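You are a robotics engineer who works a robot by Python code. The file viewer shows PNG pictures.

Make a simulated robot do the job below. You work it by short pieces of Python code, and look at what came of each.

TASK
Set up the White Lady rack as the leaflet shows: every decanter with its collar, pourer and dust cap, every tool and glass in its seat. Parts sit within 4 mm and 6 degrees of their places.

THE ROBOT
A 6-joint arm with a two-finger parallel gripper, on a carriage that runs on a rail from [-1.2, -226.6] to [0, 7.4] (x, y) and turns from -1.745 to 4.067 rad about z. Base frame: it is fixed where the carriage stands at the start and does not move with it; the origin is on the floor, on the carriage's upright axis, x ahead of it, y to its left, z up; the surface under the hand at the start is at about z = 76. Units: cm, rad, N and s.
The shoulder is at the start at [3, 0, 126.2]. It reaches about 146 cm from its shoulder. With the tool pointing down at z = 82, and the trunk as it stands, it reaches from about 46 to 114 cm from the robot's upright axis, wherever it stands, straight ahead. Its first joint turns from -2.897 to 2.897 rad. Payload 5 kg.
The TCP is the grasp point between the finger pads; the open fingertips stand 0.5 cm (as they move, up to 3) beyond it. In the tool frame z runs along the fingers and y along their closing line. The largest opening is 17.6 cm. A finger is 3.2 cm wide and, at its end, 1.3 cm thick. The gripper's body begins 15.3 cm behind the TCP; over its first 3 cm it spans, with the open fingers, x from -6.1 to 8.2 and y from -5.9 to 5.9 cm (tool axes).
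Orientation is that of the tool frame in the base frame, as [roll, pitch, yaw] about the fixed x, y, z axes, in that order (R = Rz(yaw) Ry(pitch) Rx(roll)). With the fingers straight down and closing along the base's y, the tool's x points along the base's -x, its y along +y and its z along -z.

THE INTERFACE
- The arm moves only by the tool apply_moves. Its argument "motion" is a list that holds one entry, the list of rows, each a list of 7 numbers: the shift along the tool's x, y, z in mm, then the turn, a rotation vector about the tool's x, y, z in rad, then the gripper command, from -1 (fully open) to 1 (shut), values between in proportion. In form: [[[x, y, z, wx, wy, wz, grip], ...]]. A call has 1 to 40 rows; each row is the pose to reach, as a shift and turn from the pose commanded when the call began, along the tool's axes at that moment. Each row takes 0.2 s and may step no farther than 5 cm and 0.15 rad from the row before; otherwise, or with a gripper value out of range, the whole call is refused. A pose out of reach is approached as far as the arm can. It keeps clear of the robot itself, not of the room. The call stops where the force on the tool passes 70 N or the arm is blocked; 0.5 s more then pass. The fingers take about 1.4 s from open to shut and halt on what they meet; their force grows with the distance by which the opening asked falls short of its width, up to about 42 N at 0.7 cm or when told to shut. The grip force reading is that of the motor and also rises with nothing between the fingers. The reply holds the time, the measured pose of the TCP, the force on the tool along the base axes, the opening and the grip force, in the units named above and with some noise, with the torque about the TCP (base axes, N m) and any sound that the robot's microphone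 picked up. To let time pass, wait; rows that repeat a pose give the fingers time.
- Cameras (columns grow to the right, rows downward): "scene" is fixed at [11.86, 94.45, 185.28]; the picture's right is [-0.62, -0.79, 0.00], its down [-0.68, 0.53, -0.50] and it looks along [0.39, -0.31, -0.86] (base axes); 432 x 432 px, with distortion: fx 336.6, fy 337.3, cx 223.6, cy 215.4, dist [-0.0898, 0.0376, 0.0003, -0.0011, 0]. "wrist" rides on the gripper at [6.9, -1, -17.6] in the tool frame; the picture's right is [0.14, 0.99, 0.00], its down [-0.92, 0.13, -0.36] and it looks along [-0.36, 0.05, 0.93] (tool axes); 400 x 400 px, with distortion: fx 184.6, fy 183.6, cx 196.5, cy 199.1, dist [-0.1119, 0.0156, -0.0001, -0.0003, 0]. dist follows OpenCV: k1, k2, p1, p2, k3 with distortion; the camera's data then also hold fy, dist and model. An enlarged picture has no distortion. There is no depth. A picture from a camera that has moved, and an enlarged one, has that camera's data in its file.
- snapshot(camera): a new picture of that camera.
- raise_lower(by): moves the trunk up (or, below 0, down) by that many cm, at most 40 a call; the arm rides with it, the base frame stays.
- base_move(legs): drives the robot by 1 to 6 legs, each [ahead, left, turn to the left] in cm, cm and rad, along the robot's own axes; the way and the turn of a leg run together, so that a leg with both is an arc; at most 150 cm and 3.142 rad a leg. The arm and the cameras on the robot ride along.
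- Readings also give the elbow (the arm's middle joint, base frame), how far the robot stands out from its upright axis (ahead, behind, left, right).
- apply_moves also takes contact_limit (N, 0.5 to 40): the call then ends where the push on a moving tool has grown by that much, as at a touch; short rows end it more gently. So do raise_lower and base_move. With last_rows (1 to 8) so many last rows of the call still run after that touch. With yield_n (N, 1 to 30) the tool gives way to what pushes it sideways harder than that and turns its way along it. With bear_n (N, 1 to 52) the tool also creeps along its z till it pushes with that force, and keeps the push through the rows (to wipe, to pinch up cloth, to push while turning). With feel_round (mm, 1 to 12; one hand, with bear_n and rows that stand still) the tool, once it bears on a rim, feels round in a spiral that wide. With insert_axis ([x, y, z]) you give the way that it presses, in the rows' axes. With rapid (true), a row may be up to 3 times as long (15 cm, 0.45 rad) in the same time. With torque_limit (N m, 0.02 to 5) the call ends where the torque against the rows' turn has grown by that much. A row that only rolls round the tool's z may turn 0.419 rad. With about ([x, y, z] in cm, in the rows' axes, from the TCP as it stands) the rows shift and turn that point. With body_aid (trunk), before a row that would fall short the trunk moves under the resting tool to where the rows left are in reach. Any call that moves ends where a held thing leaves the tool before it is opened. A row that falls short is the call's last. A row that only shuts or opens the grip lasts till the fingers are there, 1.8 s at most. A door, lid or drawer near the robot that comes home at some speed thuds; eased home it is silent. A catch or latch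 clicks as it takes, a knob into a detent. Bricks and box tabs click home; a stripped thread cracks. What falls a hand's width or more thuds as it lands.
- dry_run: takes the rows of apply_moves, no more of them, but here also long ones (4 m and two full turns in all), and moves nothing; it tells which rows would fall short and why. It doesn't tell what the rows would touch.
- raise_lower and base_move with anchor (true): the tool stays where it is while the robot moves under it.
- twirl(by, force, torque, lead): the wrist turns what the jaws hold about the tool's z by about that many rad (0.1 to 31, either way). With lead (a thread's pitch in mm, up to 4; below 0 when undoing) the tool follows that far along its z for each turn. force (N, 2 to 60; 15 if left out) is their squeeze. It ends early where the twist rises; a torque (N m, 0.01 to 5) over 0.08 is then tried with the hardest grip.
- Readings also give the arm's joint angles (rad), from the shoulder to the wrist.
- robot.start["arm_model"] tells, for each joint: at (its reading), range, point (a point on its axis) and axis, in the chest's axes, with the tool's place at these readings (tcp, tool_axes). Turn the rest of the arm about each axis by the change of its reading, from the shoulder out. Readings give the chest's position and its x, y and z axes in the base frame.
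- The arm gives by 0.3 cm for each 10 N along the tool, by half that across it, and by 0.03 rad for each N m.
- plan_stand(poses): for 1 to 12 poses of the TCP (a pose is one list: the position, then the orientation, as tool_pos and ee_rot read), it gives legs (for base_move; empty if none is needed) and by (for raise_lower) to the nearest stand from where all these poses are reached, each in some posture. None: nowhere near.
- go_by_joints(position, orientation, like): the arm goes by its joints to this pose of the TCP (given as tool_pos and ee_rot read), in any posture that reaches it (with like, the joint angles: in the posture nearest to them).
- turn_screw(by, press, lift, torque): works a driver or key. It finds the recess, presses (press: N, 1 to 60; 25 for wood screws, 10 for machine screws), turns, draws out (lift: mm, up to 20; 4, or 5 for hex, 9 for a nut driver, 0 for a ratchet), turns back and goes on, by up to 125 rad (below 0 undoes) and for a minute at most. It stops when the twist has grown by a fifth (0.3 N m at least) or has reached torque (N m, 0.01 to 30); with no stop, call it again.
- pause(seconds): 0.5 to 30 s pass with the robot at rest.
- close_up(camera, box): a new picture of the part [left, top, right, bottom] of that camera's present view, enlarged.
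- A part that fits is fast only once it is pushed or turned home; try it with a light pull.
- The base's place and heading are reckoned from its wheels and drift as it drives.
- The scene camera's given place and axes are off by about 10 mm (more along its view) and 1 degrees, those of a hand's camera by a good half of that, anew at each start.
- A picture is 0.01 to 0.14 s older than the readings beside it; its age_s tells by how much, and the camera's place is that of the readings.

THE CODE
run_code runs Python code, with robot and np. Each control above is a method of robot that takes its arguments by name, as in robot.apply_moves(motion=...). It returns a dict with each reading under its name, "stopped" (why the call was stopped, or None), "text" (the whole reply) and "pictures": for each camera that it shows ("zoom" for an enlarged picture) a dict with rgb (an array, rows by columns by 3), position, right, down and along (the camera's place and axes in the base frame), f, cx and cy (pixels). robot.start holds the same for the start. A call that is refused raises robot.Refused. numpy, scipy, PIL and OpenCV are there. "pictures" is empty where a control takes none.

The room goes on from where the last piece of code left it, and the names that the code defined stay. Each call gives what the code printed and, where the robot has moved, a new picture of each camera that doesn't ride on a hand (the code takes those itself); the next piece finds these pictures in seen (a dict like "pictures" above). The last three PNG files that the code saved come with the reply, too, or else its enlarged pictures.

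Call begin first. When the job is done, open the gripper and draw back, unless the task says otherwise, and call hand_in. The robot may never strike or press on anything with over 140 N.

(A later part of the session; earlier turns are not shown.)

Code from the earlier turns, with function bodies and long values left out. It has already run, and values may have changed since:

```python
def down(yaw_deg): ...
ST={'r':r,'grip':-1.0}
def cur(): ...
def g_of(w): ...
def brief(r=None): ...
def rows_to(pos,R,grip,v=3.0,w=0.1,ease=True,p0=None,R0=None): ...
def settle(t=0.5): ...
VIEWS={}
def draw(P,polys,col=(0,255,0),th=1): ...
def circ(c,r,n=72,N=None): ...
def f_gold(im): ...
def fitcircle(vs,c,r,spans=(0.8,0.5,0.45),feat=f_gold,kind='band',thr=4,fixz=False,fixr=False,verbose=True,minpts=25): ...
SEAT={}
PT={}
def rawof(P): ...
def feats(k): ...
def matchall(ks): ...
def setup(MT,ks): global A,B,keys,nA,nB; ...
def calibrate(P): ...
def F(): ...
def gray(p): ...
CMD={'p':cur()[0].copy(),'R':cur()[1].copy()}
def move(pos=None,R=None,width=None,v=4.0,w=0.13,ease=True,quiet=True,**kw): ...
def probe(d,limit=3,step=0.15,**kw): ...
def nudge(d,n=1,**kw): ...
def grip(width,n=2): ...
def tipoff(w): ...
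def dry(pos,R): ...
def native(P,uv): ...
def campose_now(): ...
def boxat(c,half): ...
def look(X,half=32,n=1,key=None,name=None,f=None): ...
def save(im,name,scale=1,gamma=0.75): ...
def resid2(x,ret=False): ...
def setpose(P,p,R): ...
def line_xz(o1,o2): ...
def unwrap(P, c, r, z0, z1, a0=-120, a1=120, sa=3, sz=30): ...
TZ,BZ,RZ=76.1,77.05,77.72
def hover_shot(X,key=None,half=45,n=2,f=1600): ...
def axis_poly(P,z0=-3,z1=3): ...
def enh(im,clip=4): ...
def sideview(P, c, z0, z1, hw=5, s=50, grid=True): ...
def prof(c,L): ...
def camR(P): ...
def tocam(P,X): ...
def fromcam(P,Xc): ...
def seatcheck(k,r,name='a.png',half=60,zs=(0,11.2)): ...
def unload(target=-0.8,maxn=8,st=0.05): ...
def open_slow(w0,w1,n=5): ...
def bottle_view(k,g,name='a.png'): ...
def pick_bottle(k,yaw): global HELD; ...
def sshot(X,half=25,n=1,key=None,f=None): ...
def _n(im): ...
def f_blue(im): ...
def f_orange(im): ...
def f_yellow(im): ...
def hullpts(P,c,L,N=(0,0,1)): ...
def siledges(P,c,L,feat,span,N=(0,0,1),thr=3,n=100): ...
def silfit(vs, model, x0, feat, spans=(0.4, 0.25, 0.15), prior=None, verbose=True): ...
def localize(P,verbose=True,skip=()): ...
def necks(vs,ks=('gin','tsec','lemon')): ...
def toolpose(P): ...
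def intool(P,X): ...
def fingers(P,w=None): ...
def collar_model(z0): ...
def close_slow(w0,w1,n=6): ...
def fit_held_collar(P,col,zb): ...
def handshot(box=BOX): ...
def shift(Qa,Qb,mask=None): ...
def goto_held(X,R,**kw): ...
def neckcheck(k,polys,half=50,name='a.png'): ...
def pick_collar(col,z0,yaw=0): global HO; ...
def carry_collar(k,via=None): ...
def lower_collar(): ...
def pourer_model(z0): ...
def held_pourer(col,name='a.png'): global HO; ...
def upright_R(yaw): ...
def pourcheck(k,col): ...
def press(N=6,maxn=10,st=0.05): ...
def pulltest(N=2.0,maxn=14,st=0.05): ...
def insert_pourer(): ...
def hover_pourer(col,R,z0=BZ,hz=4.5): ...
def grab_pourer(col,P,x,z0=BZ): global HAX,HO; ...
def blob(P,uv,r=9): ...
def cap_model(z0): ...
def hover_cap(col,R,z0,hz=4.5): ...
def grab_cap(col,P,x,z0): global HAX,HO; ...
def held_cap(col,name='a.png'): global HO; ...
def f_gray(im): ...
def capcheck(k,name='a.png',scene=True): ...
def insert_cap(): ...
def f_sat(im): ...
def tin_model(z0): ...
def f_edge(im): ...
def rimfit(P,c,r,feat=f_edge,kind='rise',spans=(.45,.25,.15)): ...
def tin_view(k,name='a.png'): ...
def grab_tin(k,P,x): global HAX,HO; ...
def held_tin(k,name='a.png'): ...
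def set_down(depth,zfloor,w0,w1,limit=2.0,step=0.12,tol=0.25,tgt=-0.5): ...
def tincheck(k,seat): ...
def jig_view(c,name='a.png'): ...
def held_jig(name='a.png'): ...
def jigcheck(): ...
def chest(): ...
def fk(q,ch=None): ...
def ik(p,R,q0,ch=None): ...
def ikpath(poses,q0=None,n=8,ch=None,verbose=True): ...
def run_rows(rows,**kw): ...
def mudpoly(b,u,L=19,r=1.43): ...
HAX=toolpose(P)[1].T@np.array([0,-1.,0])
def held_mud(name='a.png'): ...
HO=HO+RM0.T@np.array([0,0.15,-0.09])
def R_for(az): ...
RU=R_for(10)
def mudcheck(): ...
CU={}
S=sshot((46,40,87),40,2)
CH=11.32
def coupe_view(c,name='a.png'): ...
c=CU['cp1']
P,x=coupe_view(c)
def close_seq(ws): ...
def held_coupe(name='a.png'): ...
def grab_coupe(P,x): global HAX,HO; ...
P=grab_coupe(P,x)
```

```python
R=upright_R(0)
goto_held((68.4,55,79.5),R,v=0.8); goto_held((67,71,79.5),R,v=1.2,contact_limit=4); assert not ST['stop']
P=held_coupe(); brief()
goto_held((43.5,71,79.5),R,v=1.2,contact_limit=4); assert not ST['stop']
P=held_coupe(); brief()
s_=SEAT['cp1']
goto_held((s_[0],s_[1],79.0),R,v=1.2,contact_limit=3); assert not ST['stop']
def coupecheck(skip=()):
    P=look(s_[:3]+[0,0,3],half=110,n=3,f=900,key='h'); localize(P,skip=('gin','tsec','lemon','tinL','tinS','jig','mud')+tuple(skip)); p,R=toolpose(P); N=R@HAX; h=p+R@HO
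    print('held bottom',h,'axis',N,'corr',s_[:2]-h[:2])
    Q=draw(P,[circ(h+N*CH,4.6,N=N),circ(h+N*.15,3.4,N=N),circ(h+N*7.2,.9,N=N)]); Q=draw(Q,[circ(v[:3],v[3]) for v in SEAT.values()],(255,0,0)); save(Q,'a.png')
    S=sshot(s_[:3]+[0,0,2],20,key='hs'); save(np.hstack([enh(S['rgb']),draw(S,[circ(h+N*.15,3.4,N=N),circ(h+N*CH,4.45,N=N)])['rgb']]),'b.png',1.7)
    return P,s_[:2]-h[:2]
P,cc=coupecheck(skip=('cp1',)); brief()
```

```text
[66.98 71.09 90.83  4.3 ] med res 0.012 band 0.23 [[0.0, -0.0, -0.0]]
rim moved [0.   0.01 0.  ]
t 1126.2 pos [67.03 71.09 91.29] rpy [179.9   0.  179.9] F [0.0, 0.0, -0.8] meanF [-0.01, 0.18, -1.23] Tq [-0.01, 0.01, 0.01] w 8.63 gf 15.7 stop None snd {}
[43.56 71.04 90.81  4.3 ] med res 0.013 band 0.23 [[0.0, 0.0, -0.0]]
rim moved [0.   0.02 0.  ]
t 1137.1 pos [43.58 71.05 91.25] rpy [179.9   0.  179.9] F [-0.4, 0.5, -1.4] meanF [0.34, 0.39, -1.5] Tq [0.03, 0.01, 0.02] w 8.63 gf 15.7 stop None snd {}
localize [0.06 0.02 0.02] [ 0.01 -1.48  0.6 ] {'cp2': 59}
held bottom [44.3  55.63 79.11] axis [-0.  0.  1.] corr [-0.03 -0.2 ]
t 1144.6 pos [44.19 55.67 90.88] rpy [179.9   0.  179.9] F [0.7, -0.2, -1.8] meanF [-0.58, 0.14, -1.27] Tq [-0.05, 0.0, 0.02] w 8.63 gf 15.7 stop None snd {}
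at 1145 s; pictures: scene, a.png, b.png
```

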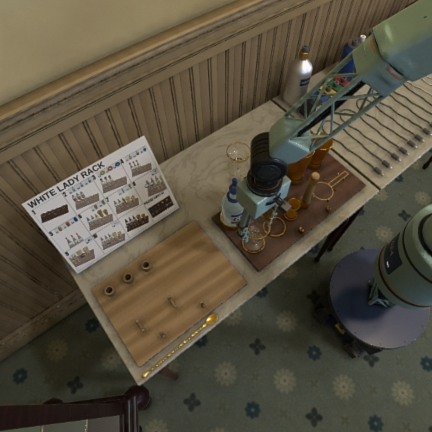

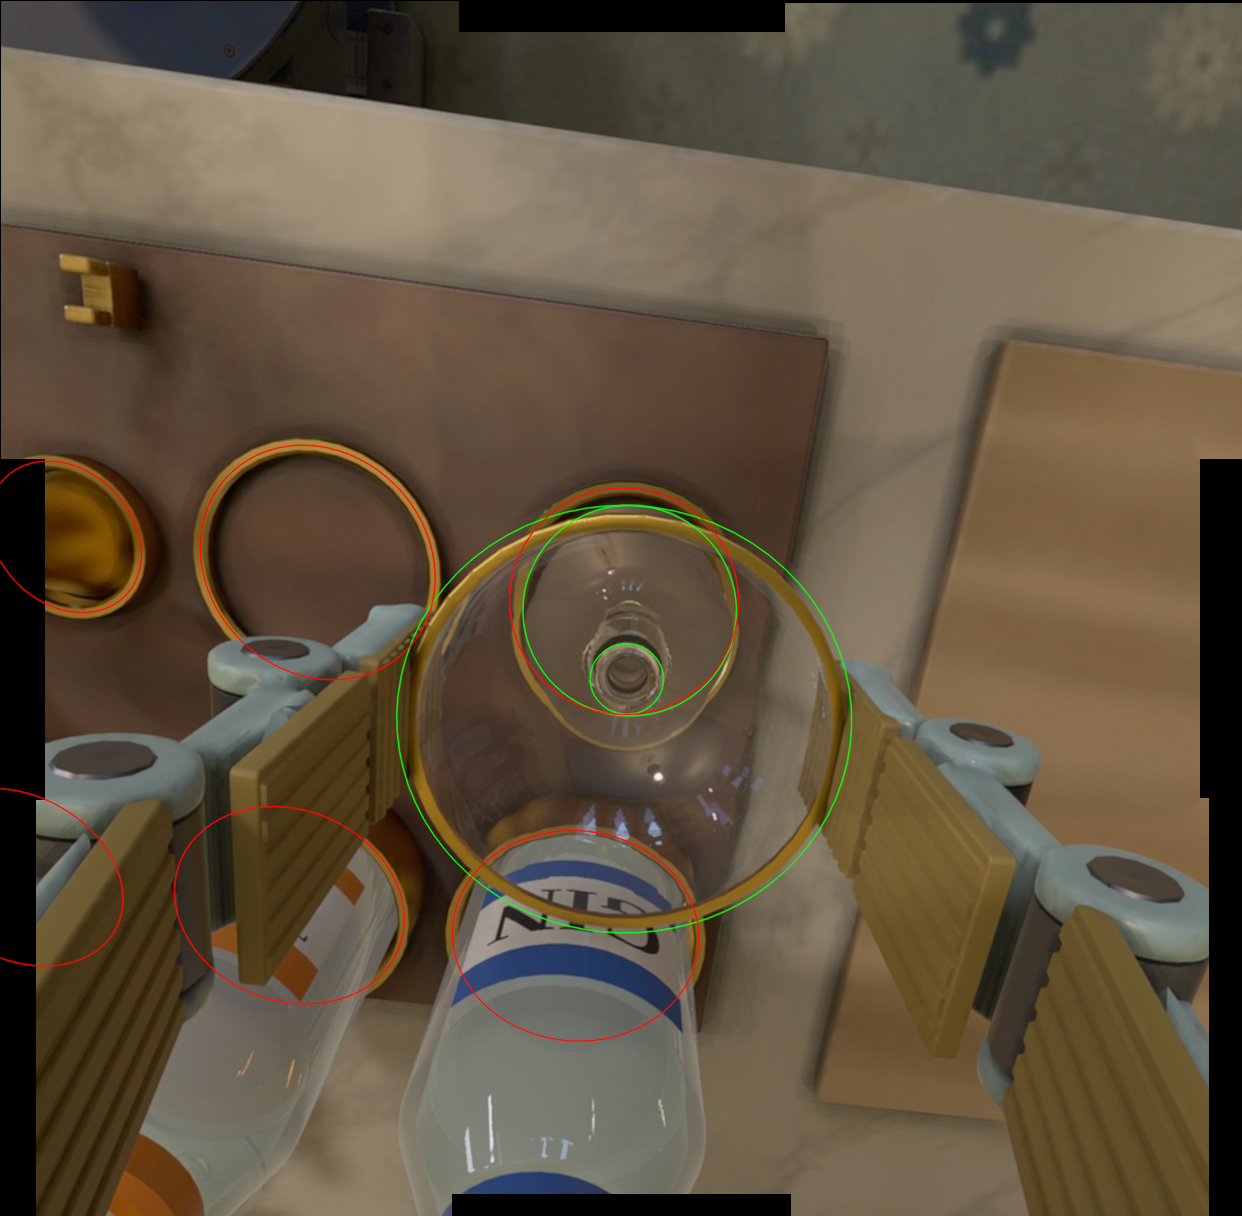

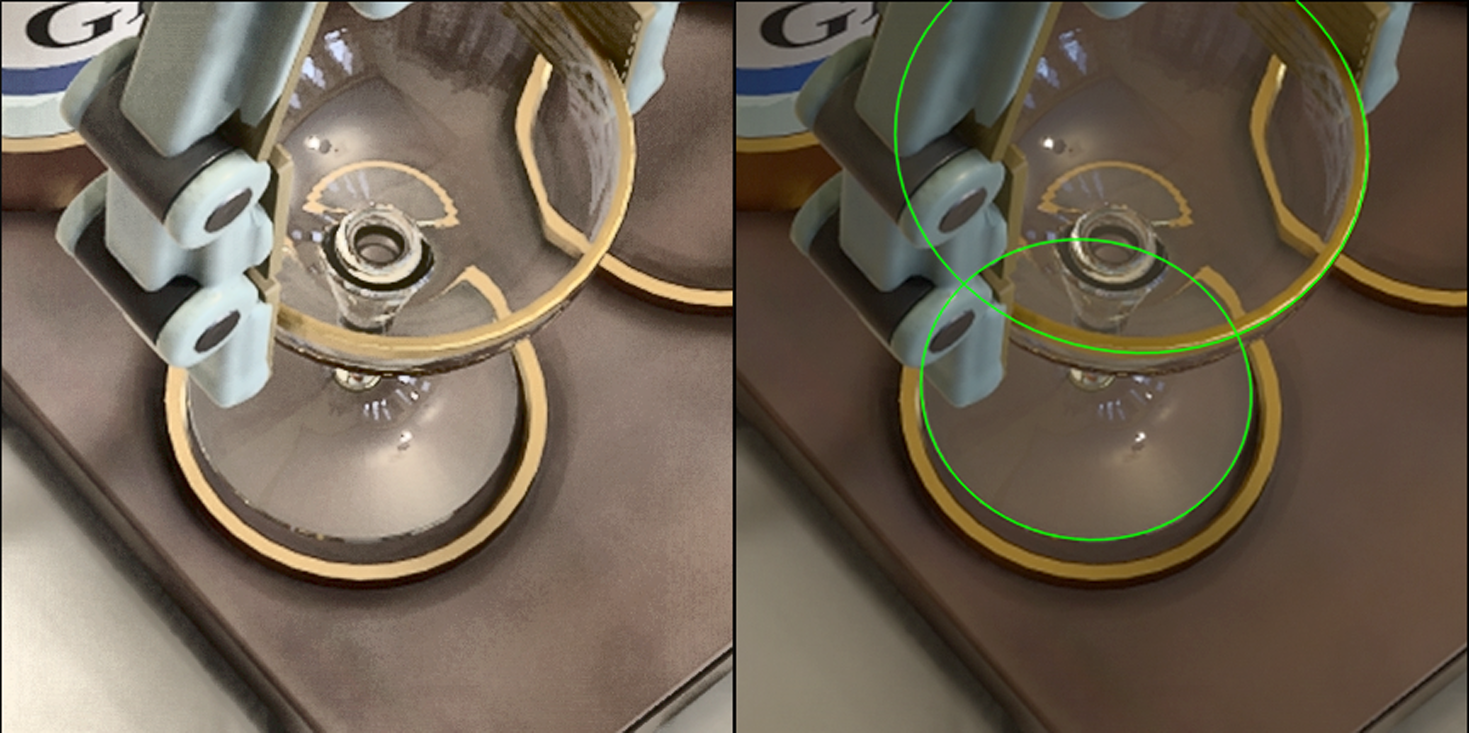

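```python
nudge((*cc,-0.3))
P,cc=coupecheck(skip=('cp1',))
if np.linalg.norm(cc)>0.09:
    nudge((*(cc*.8),0)); P,cc=coupecheck(skip=('cp1',))
r=probe((0,0,-1.5),1.5,0.06); brief(); print(cur()[0]+cur()[1]@HO)
P,cc=coupecheck(skip=('cp1',))
```

```text
localize [ 0.02  0.06 -0.  ] [ 1.45 -0.44  0.56] {'cp2': 58}
held bottom [44.24 55.33 78.9 ] axis [-0. -0.  1.] corr [0.03 0.11]
localize [-0.07  0.04 -0.01] [ 0.96  2.14 -0.39] {'cp2': 59}
held bottom [44.31 55.41 78.82] axis [0. 0. 1.] corr [-0.04  0.02]
t 1151.7 pos [44.39 55.42 89.53] rpy [179.9   0.  179.9] F [-0.2, -0.6, 0.1] meanF [0.05, -0.25, 0.28] Tq [0.01, 0.01, 0.01] w 8.63 gf 15.3 stop None snd {}
[44.37 55.38 77.73]
localize [-0.01  0.    0.02] [-0.39  0.31 -0.06] {'cp2': 55}
held bottom [44.31 55.41 77.77] axis [-0. -0.  1.] corr [-0.04  0.02]
at 1152 s; pictures: scene, a.png, b.png
```

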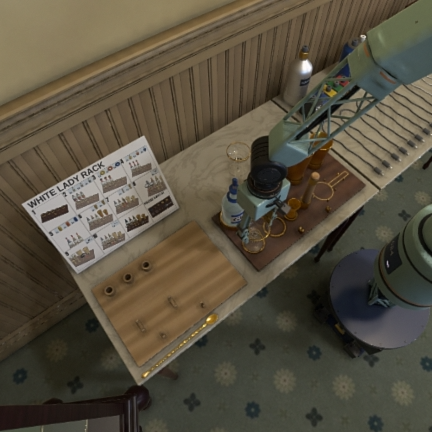

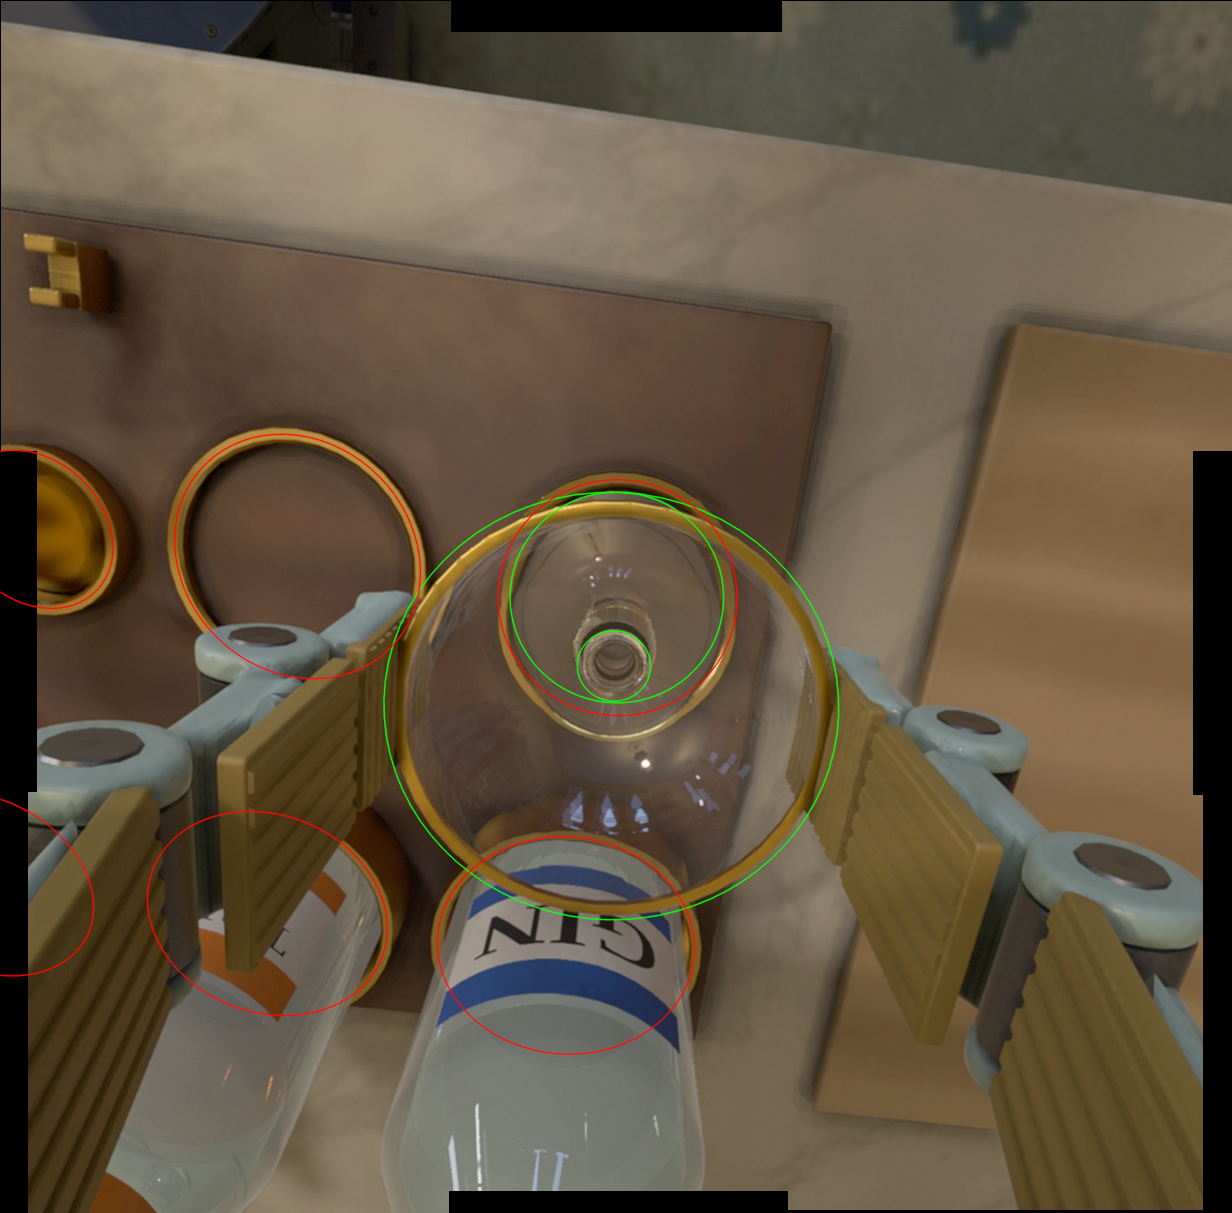

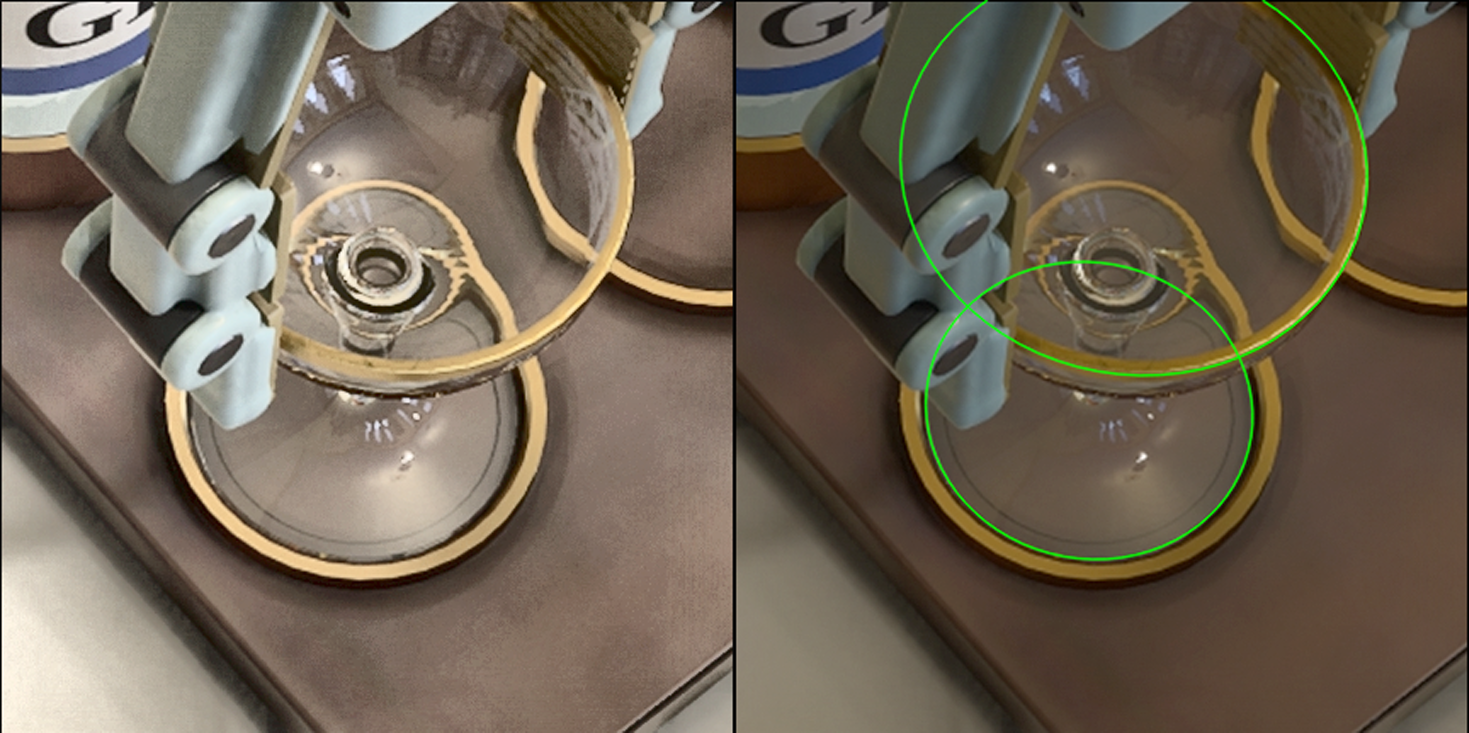

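```python
close_seq([8.7,9.1,9.5,9.9,10.4]); brief()
move(CMD['p']*[1,1,0]+[0,0,110],v=1.8)
c=CU['cp2']
move((c[0],c[1],110),down(0),width=10.8,v=3); move((c[0],c[1],92.5),v=2,contact_limit=3); brief()
P,x=coupe_view(c); assert np.linalg.norm(x[:2]-c[:2])<0.3
P=grab_coupe(P,x)
```

```text
t 1154.2 pos [44.39 55.42 89.53] rpy [179.9   0.  179.9] F [0.5, -0.3, -0.3] meanF [-0.06, -0.05, -0.07] Tq [-0.01, 0.03, -0.03] w 10.39 gf 0.1 stop None snd {}
t 1171.0 pos [72.85 38.88 92.47] rpy [179.9   0.  179.9] F [0.5, 0.7, 0.6] meanF [0.05, -0.07, -0.11] Tq [-0.02, -0.01, -0.02] w 10.81 gf 0.0 stop None snd {}
[72.87 38.86 87.4   4.33] med res 0.009 band 0.23 [[-0.0, 0.0, -0.0]]
in tool [-0.05  0.03  5.06]
[72.87 38.87 87.4   4.34] med res 0.011 band 0.24 [[-0.0, -0.0, 0.0]]
in tool [-0.02  0.02  0.67]
t 1176.4 pos [72.91 38.84 88.1 ] rpy [179.9   0.  179.9] F [-0.3, -0.4, 0.0] meanF [-0.07, -0.47, 0.14] Tq [0.01, 0.0, 0.01] w 8.57 gf 11.2 stop None snd {}
t 1178.0 pos [72.77 38.82 88.88] rpy [179.9   0.  179.9] F [-0.7, -0.5, -1.6] meanF [-0.09, -0.02, -1.57] Tq [-0.02, 0.01, -0.01] w 8.57 gf 11.2 stop None snd {}
[72.77 38.78 88.19  4.33] med res 0.012 band 0.26 [[-0.0, -0.0, -0.0]]
rim moved [-0.02 -0.04  0.  ]
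t 1181.0 pos [72.77 38.82 88.88] rpy [179.9   0.  179.9] F [0.1, 0.2, -1.2] meanF [-0.19, 0.02, -1.44] Tq [-0.01, 0.0, -0.01] w 8.57 gf 10.7 stop None snd {}
[72.78 38.78 88.19  4.33] med res 0.01 band 0.26 [[-0.0, -0.0, -0.0]]
rim moved [-0.02 -0.04  0.  ]
at 1181 s; pictures: scene, b.png, a.png
```

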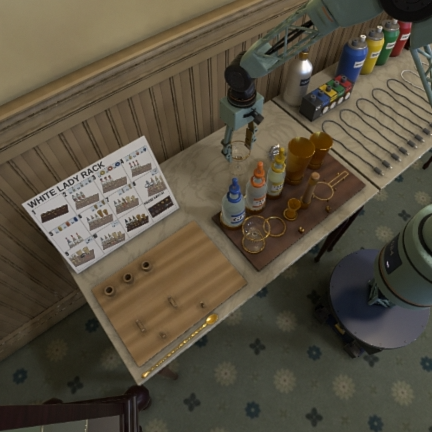

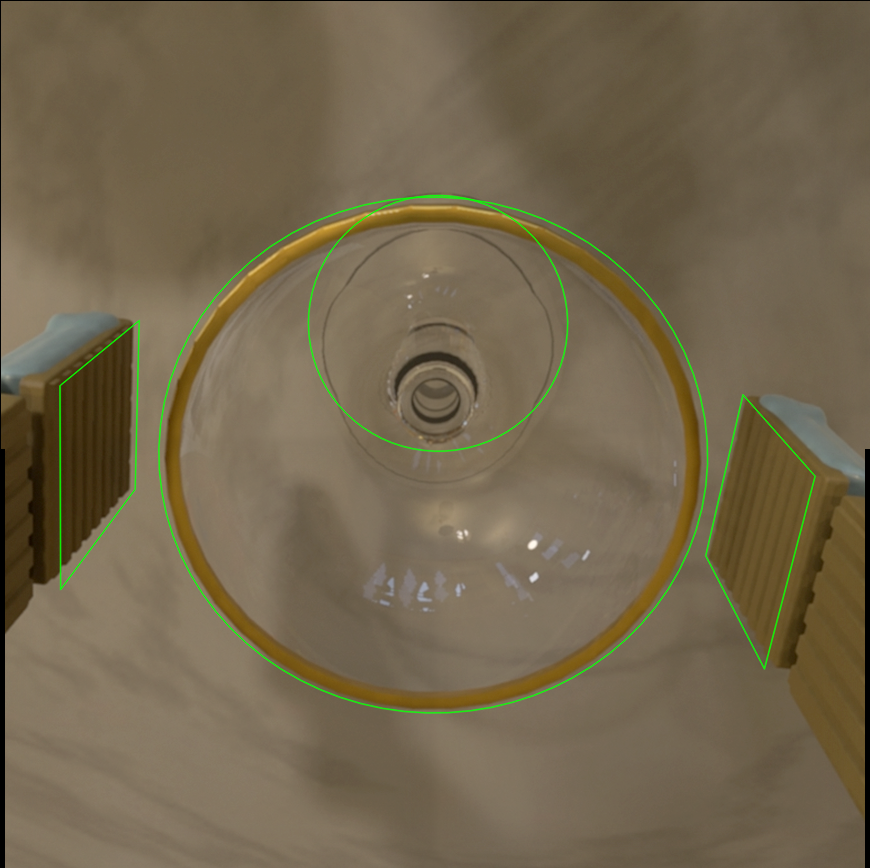

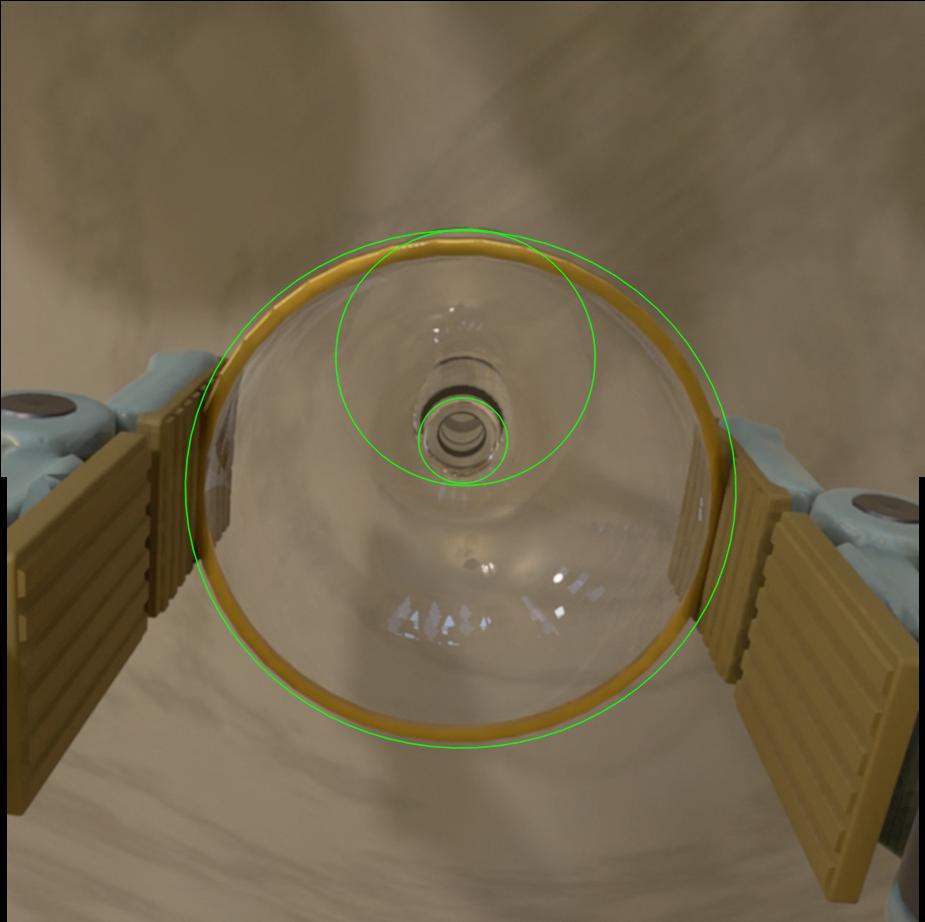

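```python
import inspect
print(cur()); print(CMD); print(HO,HAX); print(SEAT)
```

```text
(array([72.77, 38.82, 88.88]), array([[-1.,  0.,  0.],
       [ 0.,  1.,  0.],
       [ 0.,  0., -1.]]))
{'p': array([72.84, 38.84, 88.81]), 'R': array([[-1.,  0.,  0.],
       [ 0.,  1.,  0.],
       [-0.,  0., -1.]])}
[-0.02 -0.02 11.98] [-0.  0. -1.]
{'gin': array([55.85, 55.07, 80.46,  4.34]), 'tsec': array([55.78, 45.07, 80.45,  3.96]), 'lemon': array([55.72, 35.88, 80.47,  3.47]), 'tinL': array([55.65, 25.09, 80.26,  3.72]), 'tinS': array([55.58, 13.61, 80.28,  3.36]), 'cp1': array([44.27, 55.44, 78.26,  3.76]), 'cp2': array([44.19, 45.45, 78.25,  3.78]), 'jig': array([44.13, 37.66, 78.67,  2.35]), 'mud': array([44.09, 30.86, 81.7 ,  1.75]), 'strn': array([44.03, 20.47, 77.75,  3.98])}
at 1181 s; pictures: none, as the robot has not moved
```

```python
close_seq([7.95]); brief()
S=robot.snapshot(camera='scene')['pictures']['scene']
save(S['rgb'],'s.png',2)
P=held_coupe('a.png')
R=upright_R(0)
ikpath([(np.array([68.4,55,79.5])-R@HO,R),(np.array([67,71,79.5])-R@HO,R),(np.array([43.5,71,79.5])-R@HO,R),(np.array([43.5,71,91])-R@HO,R),(np.array([44.2,45.45,91])-upright_R(55)@HO,upright_R(55)),(np.array([44.2,45.45,77.7])-upright_R(55)@HO,upright_R(55))])
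```

```text
t 1182.5 pos [72.77 38.83 88.88] rpy [179.9   0.  179.9] F [-0.2, -0.4, -1.5] meanF [0.17, -0.09, -1.58] Tq [0.02, 0.01, 0.02] w 8.57 gf 24.4 stop None snd {}
[72.77 38.78 88.19  4.33] med res 0.012 band 0.26 [[-0.0, -0.0, 0.0]]
rim moved [-0.02 -0.04  0.  ]
[68.38 54.98 91.48] q [0.1  0.67 1.68 0.   0.79 0.6 ] margin 0.78 err 0.00 jump 0.03 elbow [ 38.  34. 155.] wrist [ 68.  55. 125.]
[66.98 70.98 91.48] q [-0.06  0.78  1.43  0.    0.93  0.76] margin 0.91 err 0.00 jump 0.04 elbow [ 38.  43. 149.] wrist [ 67.  71. 125.]
[43.48 70.98 91.48] q [-0.28  0.6   1.84  0.    0.71  0.98] margin 0.73 err 0.00 jump 0.06 elbow [ 25.  42. 157.] wrist [ 43.  71. 125.]
[ 43.48  70.98 102.98] q [-0.28  0.49  1.74  0.    0.91  0.98] margin 0.74 err 0.00 jump 0.03 elbow [ 21.  38. 162.] wrist [ 43.  71. 136.]
[ 44.21  45.42 102.98] q [-0.01  0.25  2.15  0.01  0.74 -0.25] margin 0.41 err 0.00 jump 0.16 elbow [ 18.  22. 168.] wrist [ 44.  45. 136.]
[44.21 45.42 89.68] q [-0.01  0.43  2.27  0.01  0.45 -0.26] margin 0.30 err 0.00 jump 0.04 elbow [ 26.  29. 163.] wrist [ 44.  45. 123.]
at 1183 s; pictures: scene, s.png, a.png
```

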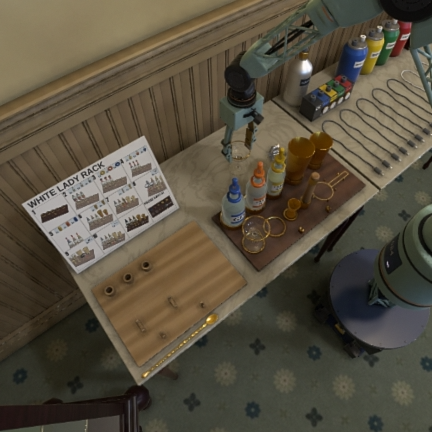

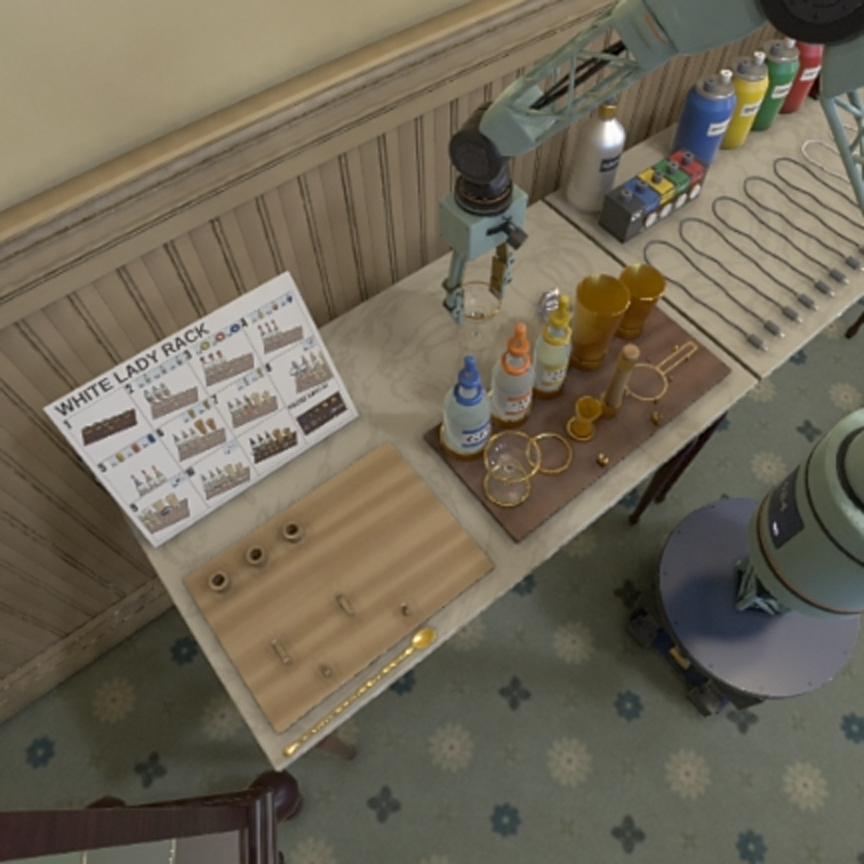

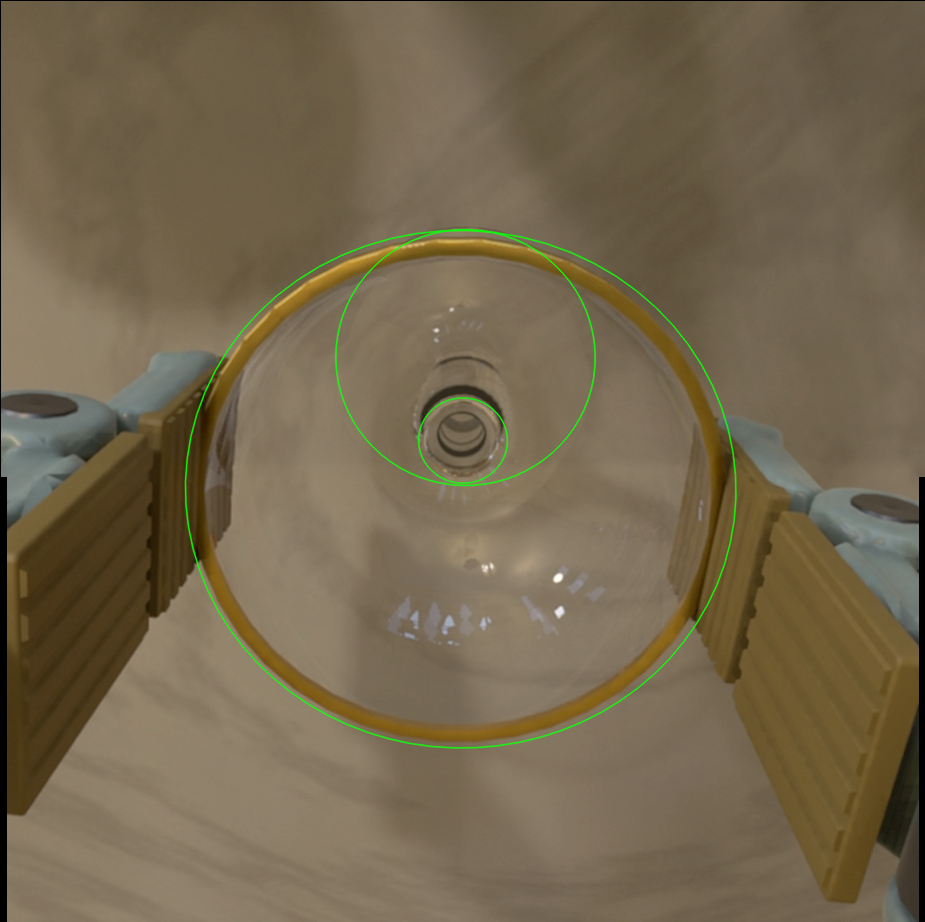

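```python
R=upright_R(0)
goto_held((72.8,38.8,79.5),R,v=0.6,contact_limit=6); assert not ST['stop']
for X in [(68.4,55,79.5),(67,71,79.5),(43.5,71,79.5)]:
    goto_held(X,R,v=1.2,contact_limit=6); brief(); assert not ST['stop']
P=held_coupe('a.png')
```

```text
Traceback (most recent call last):
  File "code109", line 2, in <module>
    goto_held((72.8,38.8,79.5),R,v=0.6,contact_limit=6); assert not ST['stop']
                                                                ^^^^^^^^^^^^^^
AssertionError
at 1185 s; pictures: scene
```

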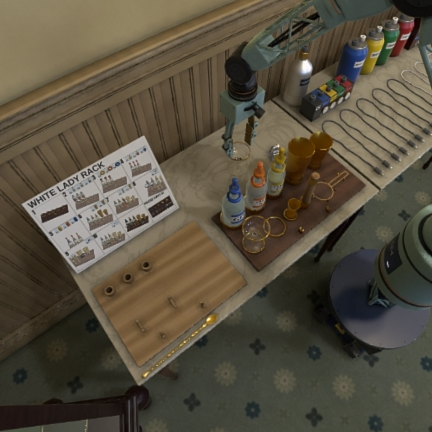

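```python
print(ST['stop']); print(ST['r']['text']); brief(); print(CMD)
P=held_coupe('a.png'); S=sshot((72.8,38.8,82),25); save(enh(S['rgb']),'b.png',1.5)
```

```text
stopped in row 7: the held thing left the tool; the commanded pose is now the measured one
t: 1185.3
tool_pos: [72.71, 38.82, 91.46]
ee_rot: [3.138, 0.001, -3.136]
wrist_force: [0.1, -0.5, -0.1]
mean force: [-0.02, 0.37, 0.1]
wrist_torque: [0.02, -0.05, 0.01]
grip_width: 8.0
grip_force: 0.1
joint angles: [0.302, 0.62, 0.0, 1.782, 0.003, 0.738, 0.394]
elbow: [40.34, 24.92, 156.49]
trunk travel left (down, up): [-2.9, 32.1]
robot x, y, heading: [-0.09, 7.04, 0.699]
stands out: [82.9, 176.8, 39.4, 203.9]
chest position: [-0.0, 7.1, 106.24]
chest axes: [[0.764, 0.6452, 0.0], [-0.6452, 0.764, 0.0], [0.0, 0.0, 1.0]]
t 1185.3 pos [72.71 38.82 91.46] rpy [ 179.8    0.1 -179.7] F [0.1, -0.5, -0.1] meanF [-0.02, 0.37, 0.1] Tq [0.02, -0.05, 0.01] w 8.0 gf 0.1 stop None snd {}
{'p': array([72.78, 38.78, 91.46]), 'R': array([[-1.,  0.,  0.],
       [ 0.,  1.,  0.],
       [-0.,  0., -1.]])}
[72.53 38.74 90.85  4.28] med res 0.043 band 0.17 [[-0.01, 0.0, 0.01]]
rim moved [-0.21 -0.12  0.  ]
at 1185 s; pictures: a.png, b.png
```

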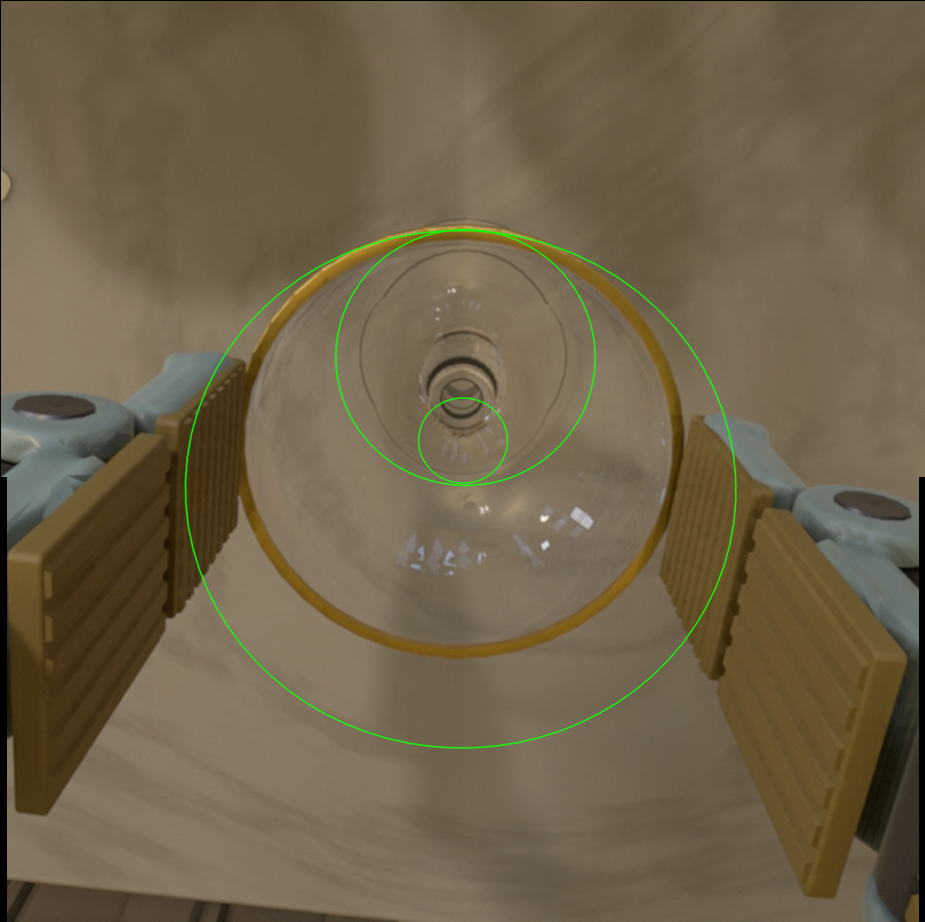

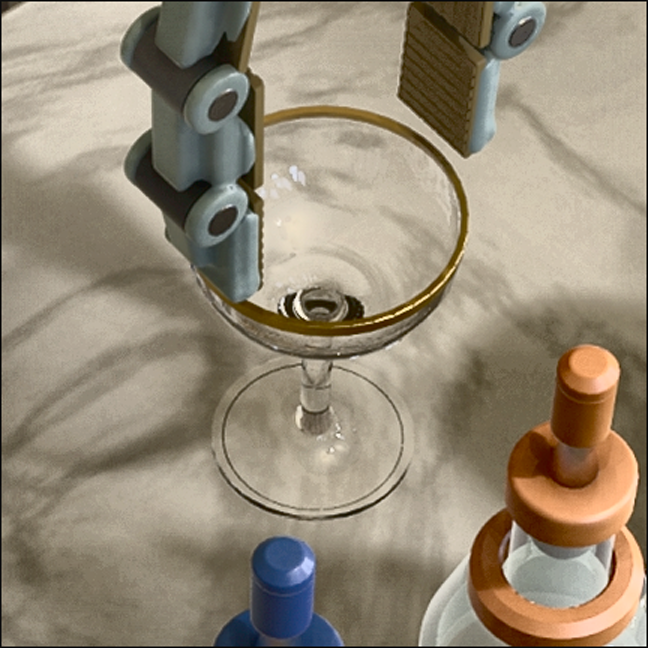

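```python
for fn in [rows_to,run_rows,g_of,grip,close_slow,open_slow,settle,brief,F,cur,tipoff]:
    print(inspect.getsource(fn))
print(ST.keys(), ST['grip'])
x=fitcircle([P],np.array([72.8,38.8,TZ+CH]),4.32,spans=(.5,.3),feat=f_sat,kind='band',thr=1.5,fixz=True,minpts=15); print(x)
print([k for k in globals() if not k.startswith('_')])
```

```text
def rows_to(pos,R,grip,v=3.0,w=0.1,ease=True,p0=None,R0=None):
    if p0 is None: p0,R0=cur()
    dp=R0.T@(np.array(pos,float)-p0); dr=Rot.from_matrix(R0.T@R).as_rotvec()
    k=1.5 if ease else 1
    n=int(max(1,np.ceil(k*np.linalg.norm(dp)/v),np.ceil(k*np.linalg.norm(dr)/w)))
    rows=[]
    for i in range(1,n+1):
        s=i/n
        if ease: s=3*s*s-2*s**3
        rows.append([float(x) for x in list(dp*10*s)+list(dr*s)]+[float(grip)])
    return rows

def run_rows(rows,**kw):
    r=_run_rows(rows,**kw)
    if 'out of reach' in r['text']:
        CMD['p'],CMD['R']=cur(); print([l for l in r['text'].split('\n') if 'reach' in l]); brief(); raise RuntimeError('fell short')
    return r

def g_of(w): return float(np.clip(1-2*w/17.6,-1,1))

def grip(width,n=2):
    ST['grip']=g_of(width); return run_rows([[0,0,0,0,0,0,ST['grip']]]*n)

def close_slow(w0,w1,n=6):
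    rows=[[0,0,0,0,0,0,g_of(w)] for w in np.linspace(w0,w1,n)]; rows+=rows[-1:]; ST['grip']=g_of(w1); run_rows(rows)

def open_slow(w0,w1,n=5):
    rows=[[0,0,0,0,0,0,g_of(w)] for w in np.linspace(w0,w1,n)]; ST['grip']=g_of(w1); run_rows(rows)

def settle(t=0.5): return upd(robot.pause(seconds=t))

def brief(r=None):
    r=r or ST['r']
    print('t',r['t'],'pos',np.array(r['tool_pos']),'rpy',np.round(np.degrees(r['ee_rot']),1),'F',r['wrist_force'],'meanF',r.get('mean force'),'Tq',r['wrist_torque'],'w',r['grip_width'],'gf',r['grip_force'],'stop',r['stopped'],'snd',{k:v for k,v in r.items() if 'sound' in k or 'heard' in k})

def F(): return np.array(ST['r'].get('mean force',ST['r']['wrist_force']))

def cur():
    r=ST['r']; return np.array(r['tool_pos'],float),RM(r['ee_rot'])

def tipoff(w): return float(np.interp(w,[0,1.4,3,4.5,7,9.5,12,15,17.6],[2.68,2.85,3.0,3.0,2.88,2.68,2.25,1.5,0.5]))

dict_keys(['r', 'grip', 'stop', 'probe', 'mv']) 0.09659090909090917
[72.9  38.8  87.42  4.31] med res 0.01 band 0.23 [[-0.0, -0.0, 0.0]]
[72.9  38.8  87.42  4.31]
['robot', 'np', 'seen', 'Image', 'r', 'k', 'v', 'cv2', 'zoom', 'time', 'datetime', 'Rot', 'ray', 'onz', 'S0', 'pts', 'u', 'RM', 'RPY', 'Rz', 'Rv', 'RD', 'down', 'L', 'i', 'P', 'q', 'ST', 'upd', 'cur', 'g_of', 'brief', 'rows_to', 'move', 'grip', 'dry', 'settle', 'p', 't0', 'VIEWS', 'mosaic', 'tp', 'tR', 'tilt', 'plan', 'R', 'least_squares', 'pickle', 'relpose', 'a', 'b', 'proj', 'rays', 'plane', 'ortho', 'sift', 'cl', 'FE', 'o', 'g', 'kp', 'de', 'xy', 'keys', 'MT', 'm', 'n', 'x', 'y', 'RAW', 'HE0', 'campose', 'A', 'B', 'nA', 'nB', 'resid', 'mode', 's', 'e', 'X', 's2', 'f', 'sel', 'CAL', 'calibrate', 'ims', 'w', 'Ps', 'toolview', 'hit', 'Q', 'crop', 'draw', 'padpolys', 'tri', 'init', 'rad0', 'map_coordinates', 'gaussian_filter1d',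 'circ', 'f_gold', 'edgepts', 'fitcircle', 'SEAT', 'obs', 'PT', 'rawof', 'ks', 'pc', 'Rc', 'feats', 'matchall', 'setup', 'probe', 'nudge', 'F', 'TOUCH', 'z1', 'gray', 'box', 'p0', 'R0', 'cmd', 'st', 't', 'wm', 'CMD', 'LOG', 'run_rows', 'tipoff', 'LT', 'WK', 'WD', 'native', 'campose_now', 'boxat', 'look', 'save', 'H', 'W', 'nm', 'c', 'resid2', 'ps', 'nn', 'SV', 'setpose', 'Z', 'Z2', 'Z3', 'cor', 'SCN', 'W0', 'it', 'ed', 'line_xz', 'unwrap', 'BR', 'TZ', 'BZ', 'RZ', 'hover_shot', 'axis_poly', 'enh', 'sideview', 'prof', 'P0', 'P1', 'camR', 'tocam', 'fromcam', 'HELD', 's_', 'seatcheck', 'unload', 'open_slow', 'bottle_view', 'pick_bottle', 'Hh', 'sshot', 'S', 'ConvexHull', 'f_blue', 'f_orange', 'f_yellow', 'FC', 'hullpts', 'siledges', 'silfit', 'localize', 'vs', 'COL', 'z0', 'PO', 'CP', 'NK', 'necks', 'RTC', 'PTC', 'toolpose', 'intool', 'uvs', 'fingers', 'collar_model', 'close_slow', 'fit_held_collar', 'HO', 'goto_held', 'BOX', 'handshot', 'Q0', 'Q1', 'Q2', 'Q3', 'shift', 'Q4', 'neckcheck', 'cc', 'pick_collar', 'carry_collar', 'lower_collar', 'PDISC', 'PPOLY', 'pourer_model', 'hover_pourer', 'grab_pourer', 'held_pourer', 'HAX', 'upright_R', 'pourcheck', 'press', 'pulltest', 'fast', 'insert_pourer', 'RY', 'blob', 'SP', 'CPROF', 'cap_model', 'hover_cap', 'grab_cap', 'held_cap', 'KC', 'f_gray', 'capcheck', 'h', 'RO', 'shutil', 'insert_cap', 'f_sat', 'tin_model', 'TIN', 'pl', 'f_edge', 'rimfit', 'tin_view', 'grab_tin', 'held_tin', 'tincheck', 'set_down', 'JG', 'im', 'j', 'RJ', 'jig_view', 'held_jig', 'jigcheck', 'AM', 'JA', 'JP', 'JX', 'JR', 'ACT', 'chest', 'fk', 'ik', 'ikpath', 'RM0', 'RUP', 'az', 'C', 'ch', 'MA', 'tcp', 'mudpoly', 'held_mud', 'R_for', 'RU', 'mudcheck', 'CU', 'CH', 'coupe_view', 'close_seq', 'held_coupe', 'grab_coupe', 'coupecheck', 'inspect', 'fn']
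at 1185 s; pictures: none, as the robot has not moved
```

```python
grip(10.7); brief()
S=sshot((72.9,38.8,81.5),18,n=1); save(enh(S['rgb']),'c.png',1.7)
P,x=coupe_view(x,'a.png'); print(x)
P=grab_coupe(P,x); print(HO,HAX)
```

```text
t 1186.7 pos [72.71 38.82 91.46] rpy [ 179.8    0.1 -179.7] F [-0.1, -1.6, 0.5] meanF [-0.28, 0.19, -0.24] Tq [0.02, -0.04, -0.01] w 10.67 gf 0.0 stop None snd {}
[72.9  38.8  87.42  4.31] med res 0.008 band 0.23 [[-0.0, -0.0, 0.0]]
in tool [-0.17 -0.05  4.08]
[72.9  38.8  87.42  4.31]
[73.   38.77 87.42  4.33] med res 0.011 band 0.25 [[-0.0, -0.0, 0.0]]
in tool [ 0.01 -0.03  0.7 ]
t 1191.7 pos [73.01 38.8  88.09] rpy [ 179.8    0.1 -179.7] F [-0.5, 0.7, 0.0] meanF [0.06, -0.18, -0.05] Tq [0.0, -0.01, 0.01] w 8.4 gf 4.7 stop None snd {}
t 1193.4 pos [72.97 38.78 88.82] rpy [ 179.8    0.1 -179.7] F [-0.8, -0.8, -2.0] meanF [-0.31, -0.11, -1.52] Tq [0.0, 0.0, -0.01] w 8.4 gf 5.2 stop None snd {}
[72.93 38.72 88.11  4.33] med res 0.012 band 0.26 [[-0.0, -0.0, 0.0]]
rim moved [-0.    0.01  0.  ]
t 1196.4 pos [72.97 38.78 88.82] rpy [ 179.8    0.1 -179.7] F [0.0, -0.9, -1.3] meanF [0.09, -0.08, -1.43] Tq [0.0, 0.02, 0.01] w 8.4 gf 4.9 stop None snd {}
[72.93 38.72 88.11  4.33] med res 0.011 band 0.27 [[-0.0, -0.0, 0.0]]
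rim moved [-0.    0.01  0.  ]
[ 0.04 -0.08 12.02] [-0.  0. -1.]
at 1196 s; pictures: scene, c.png, b.png, a.png
```

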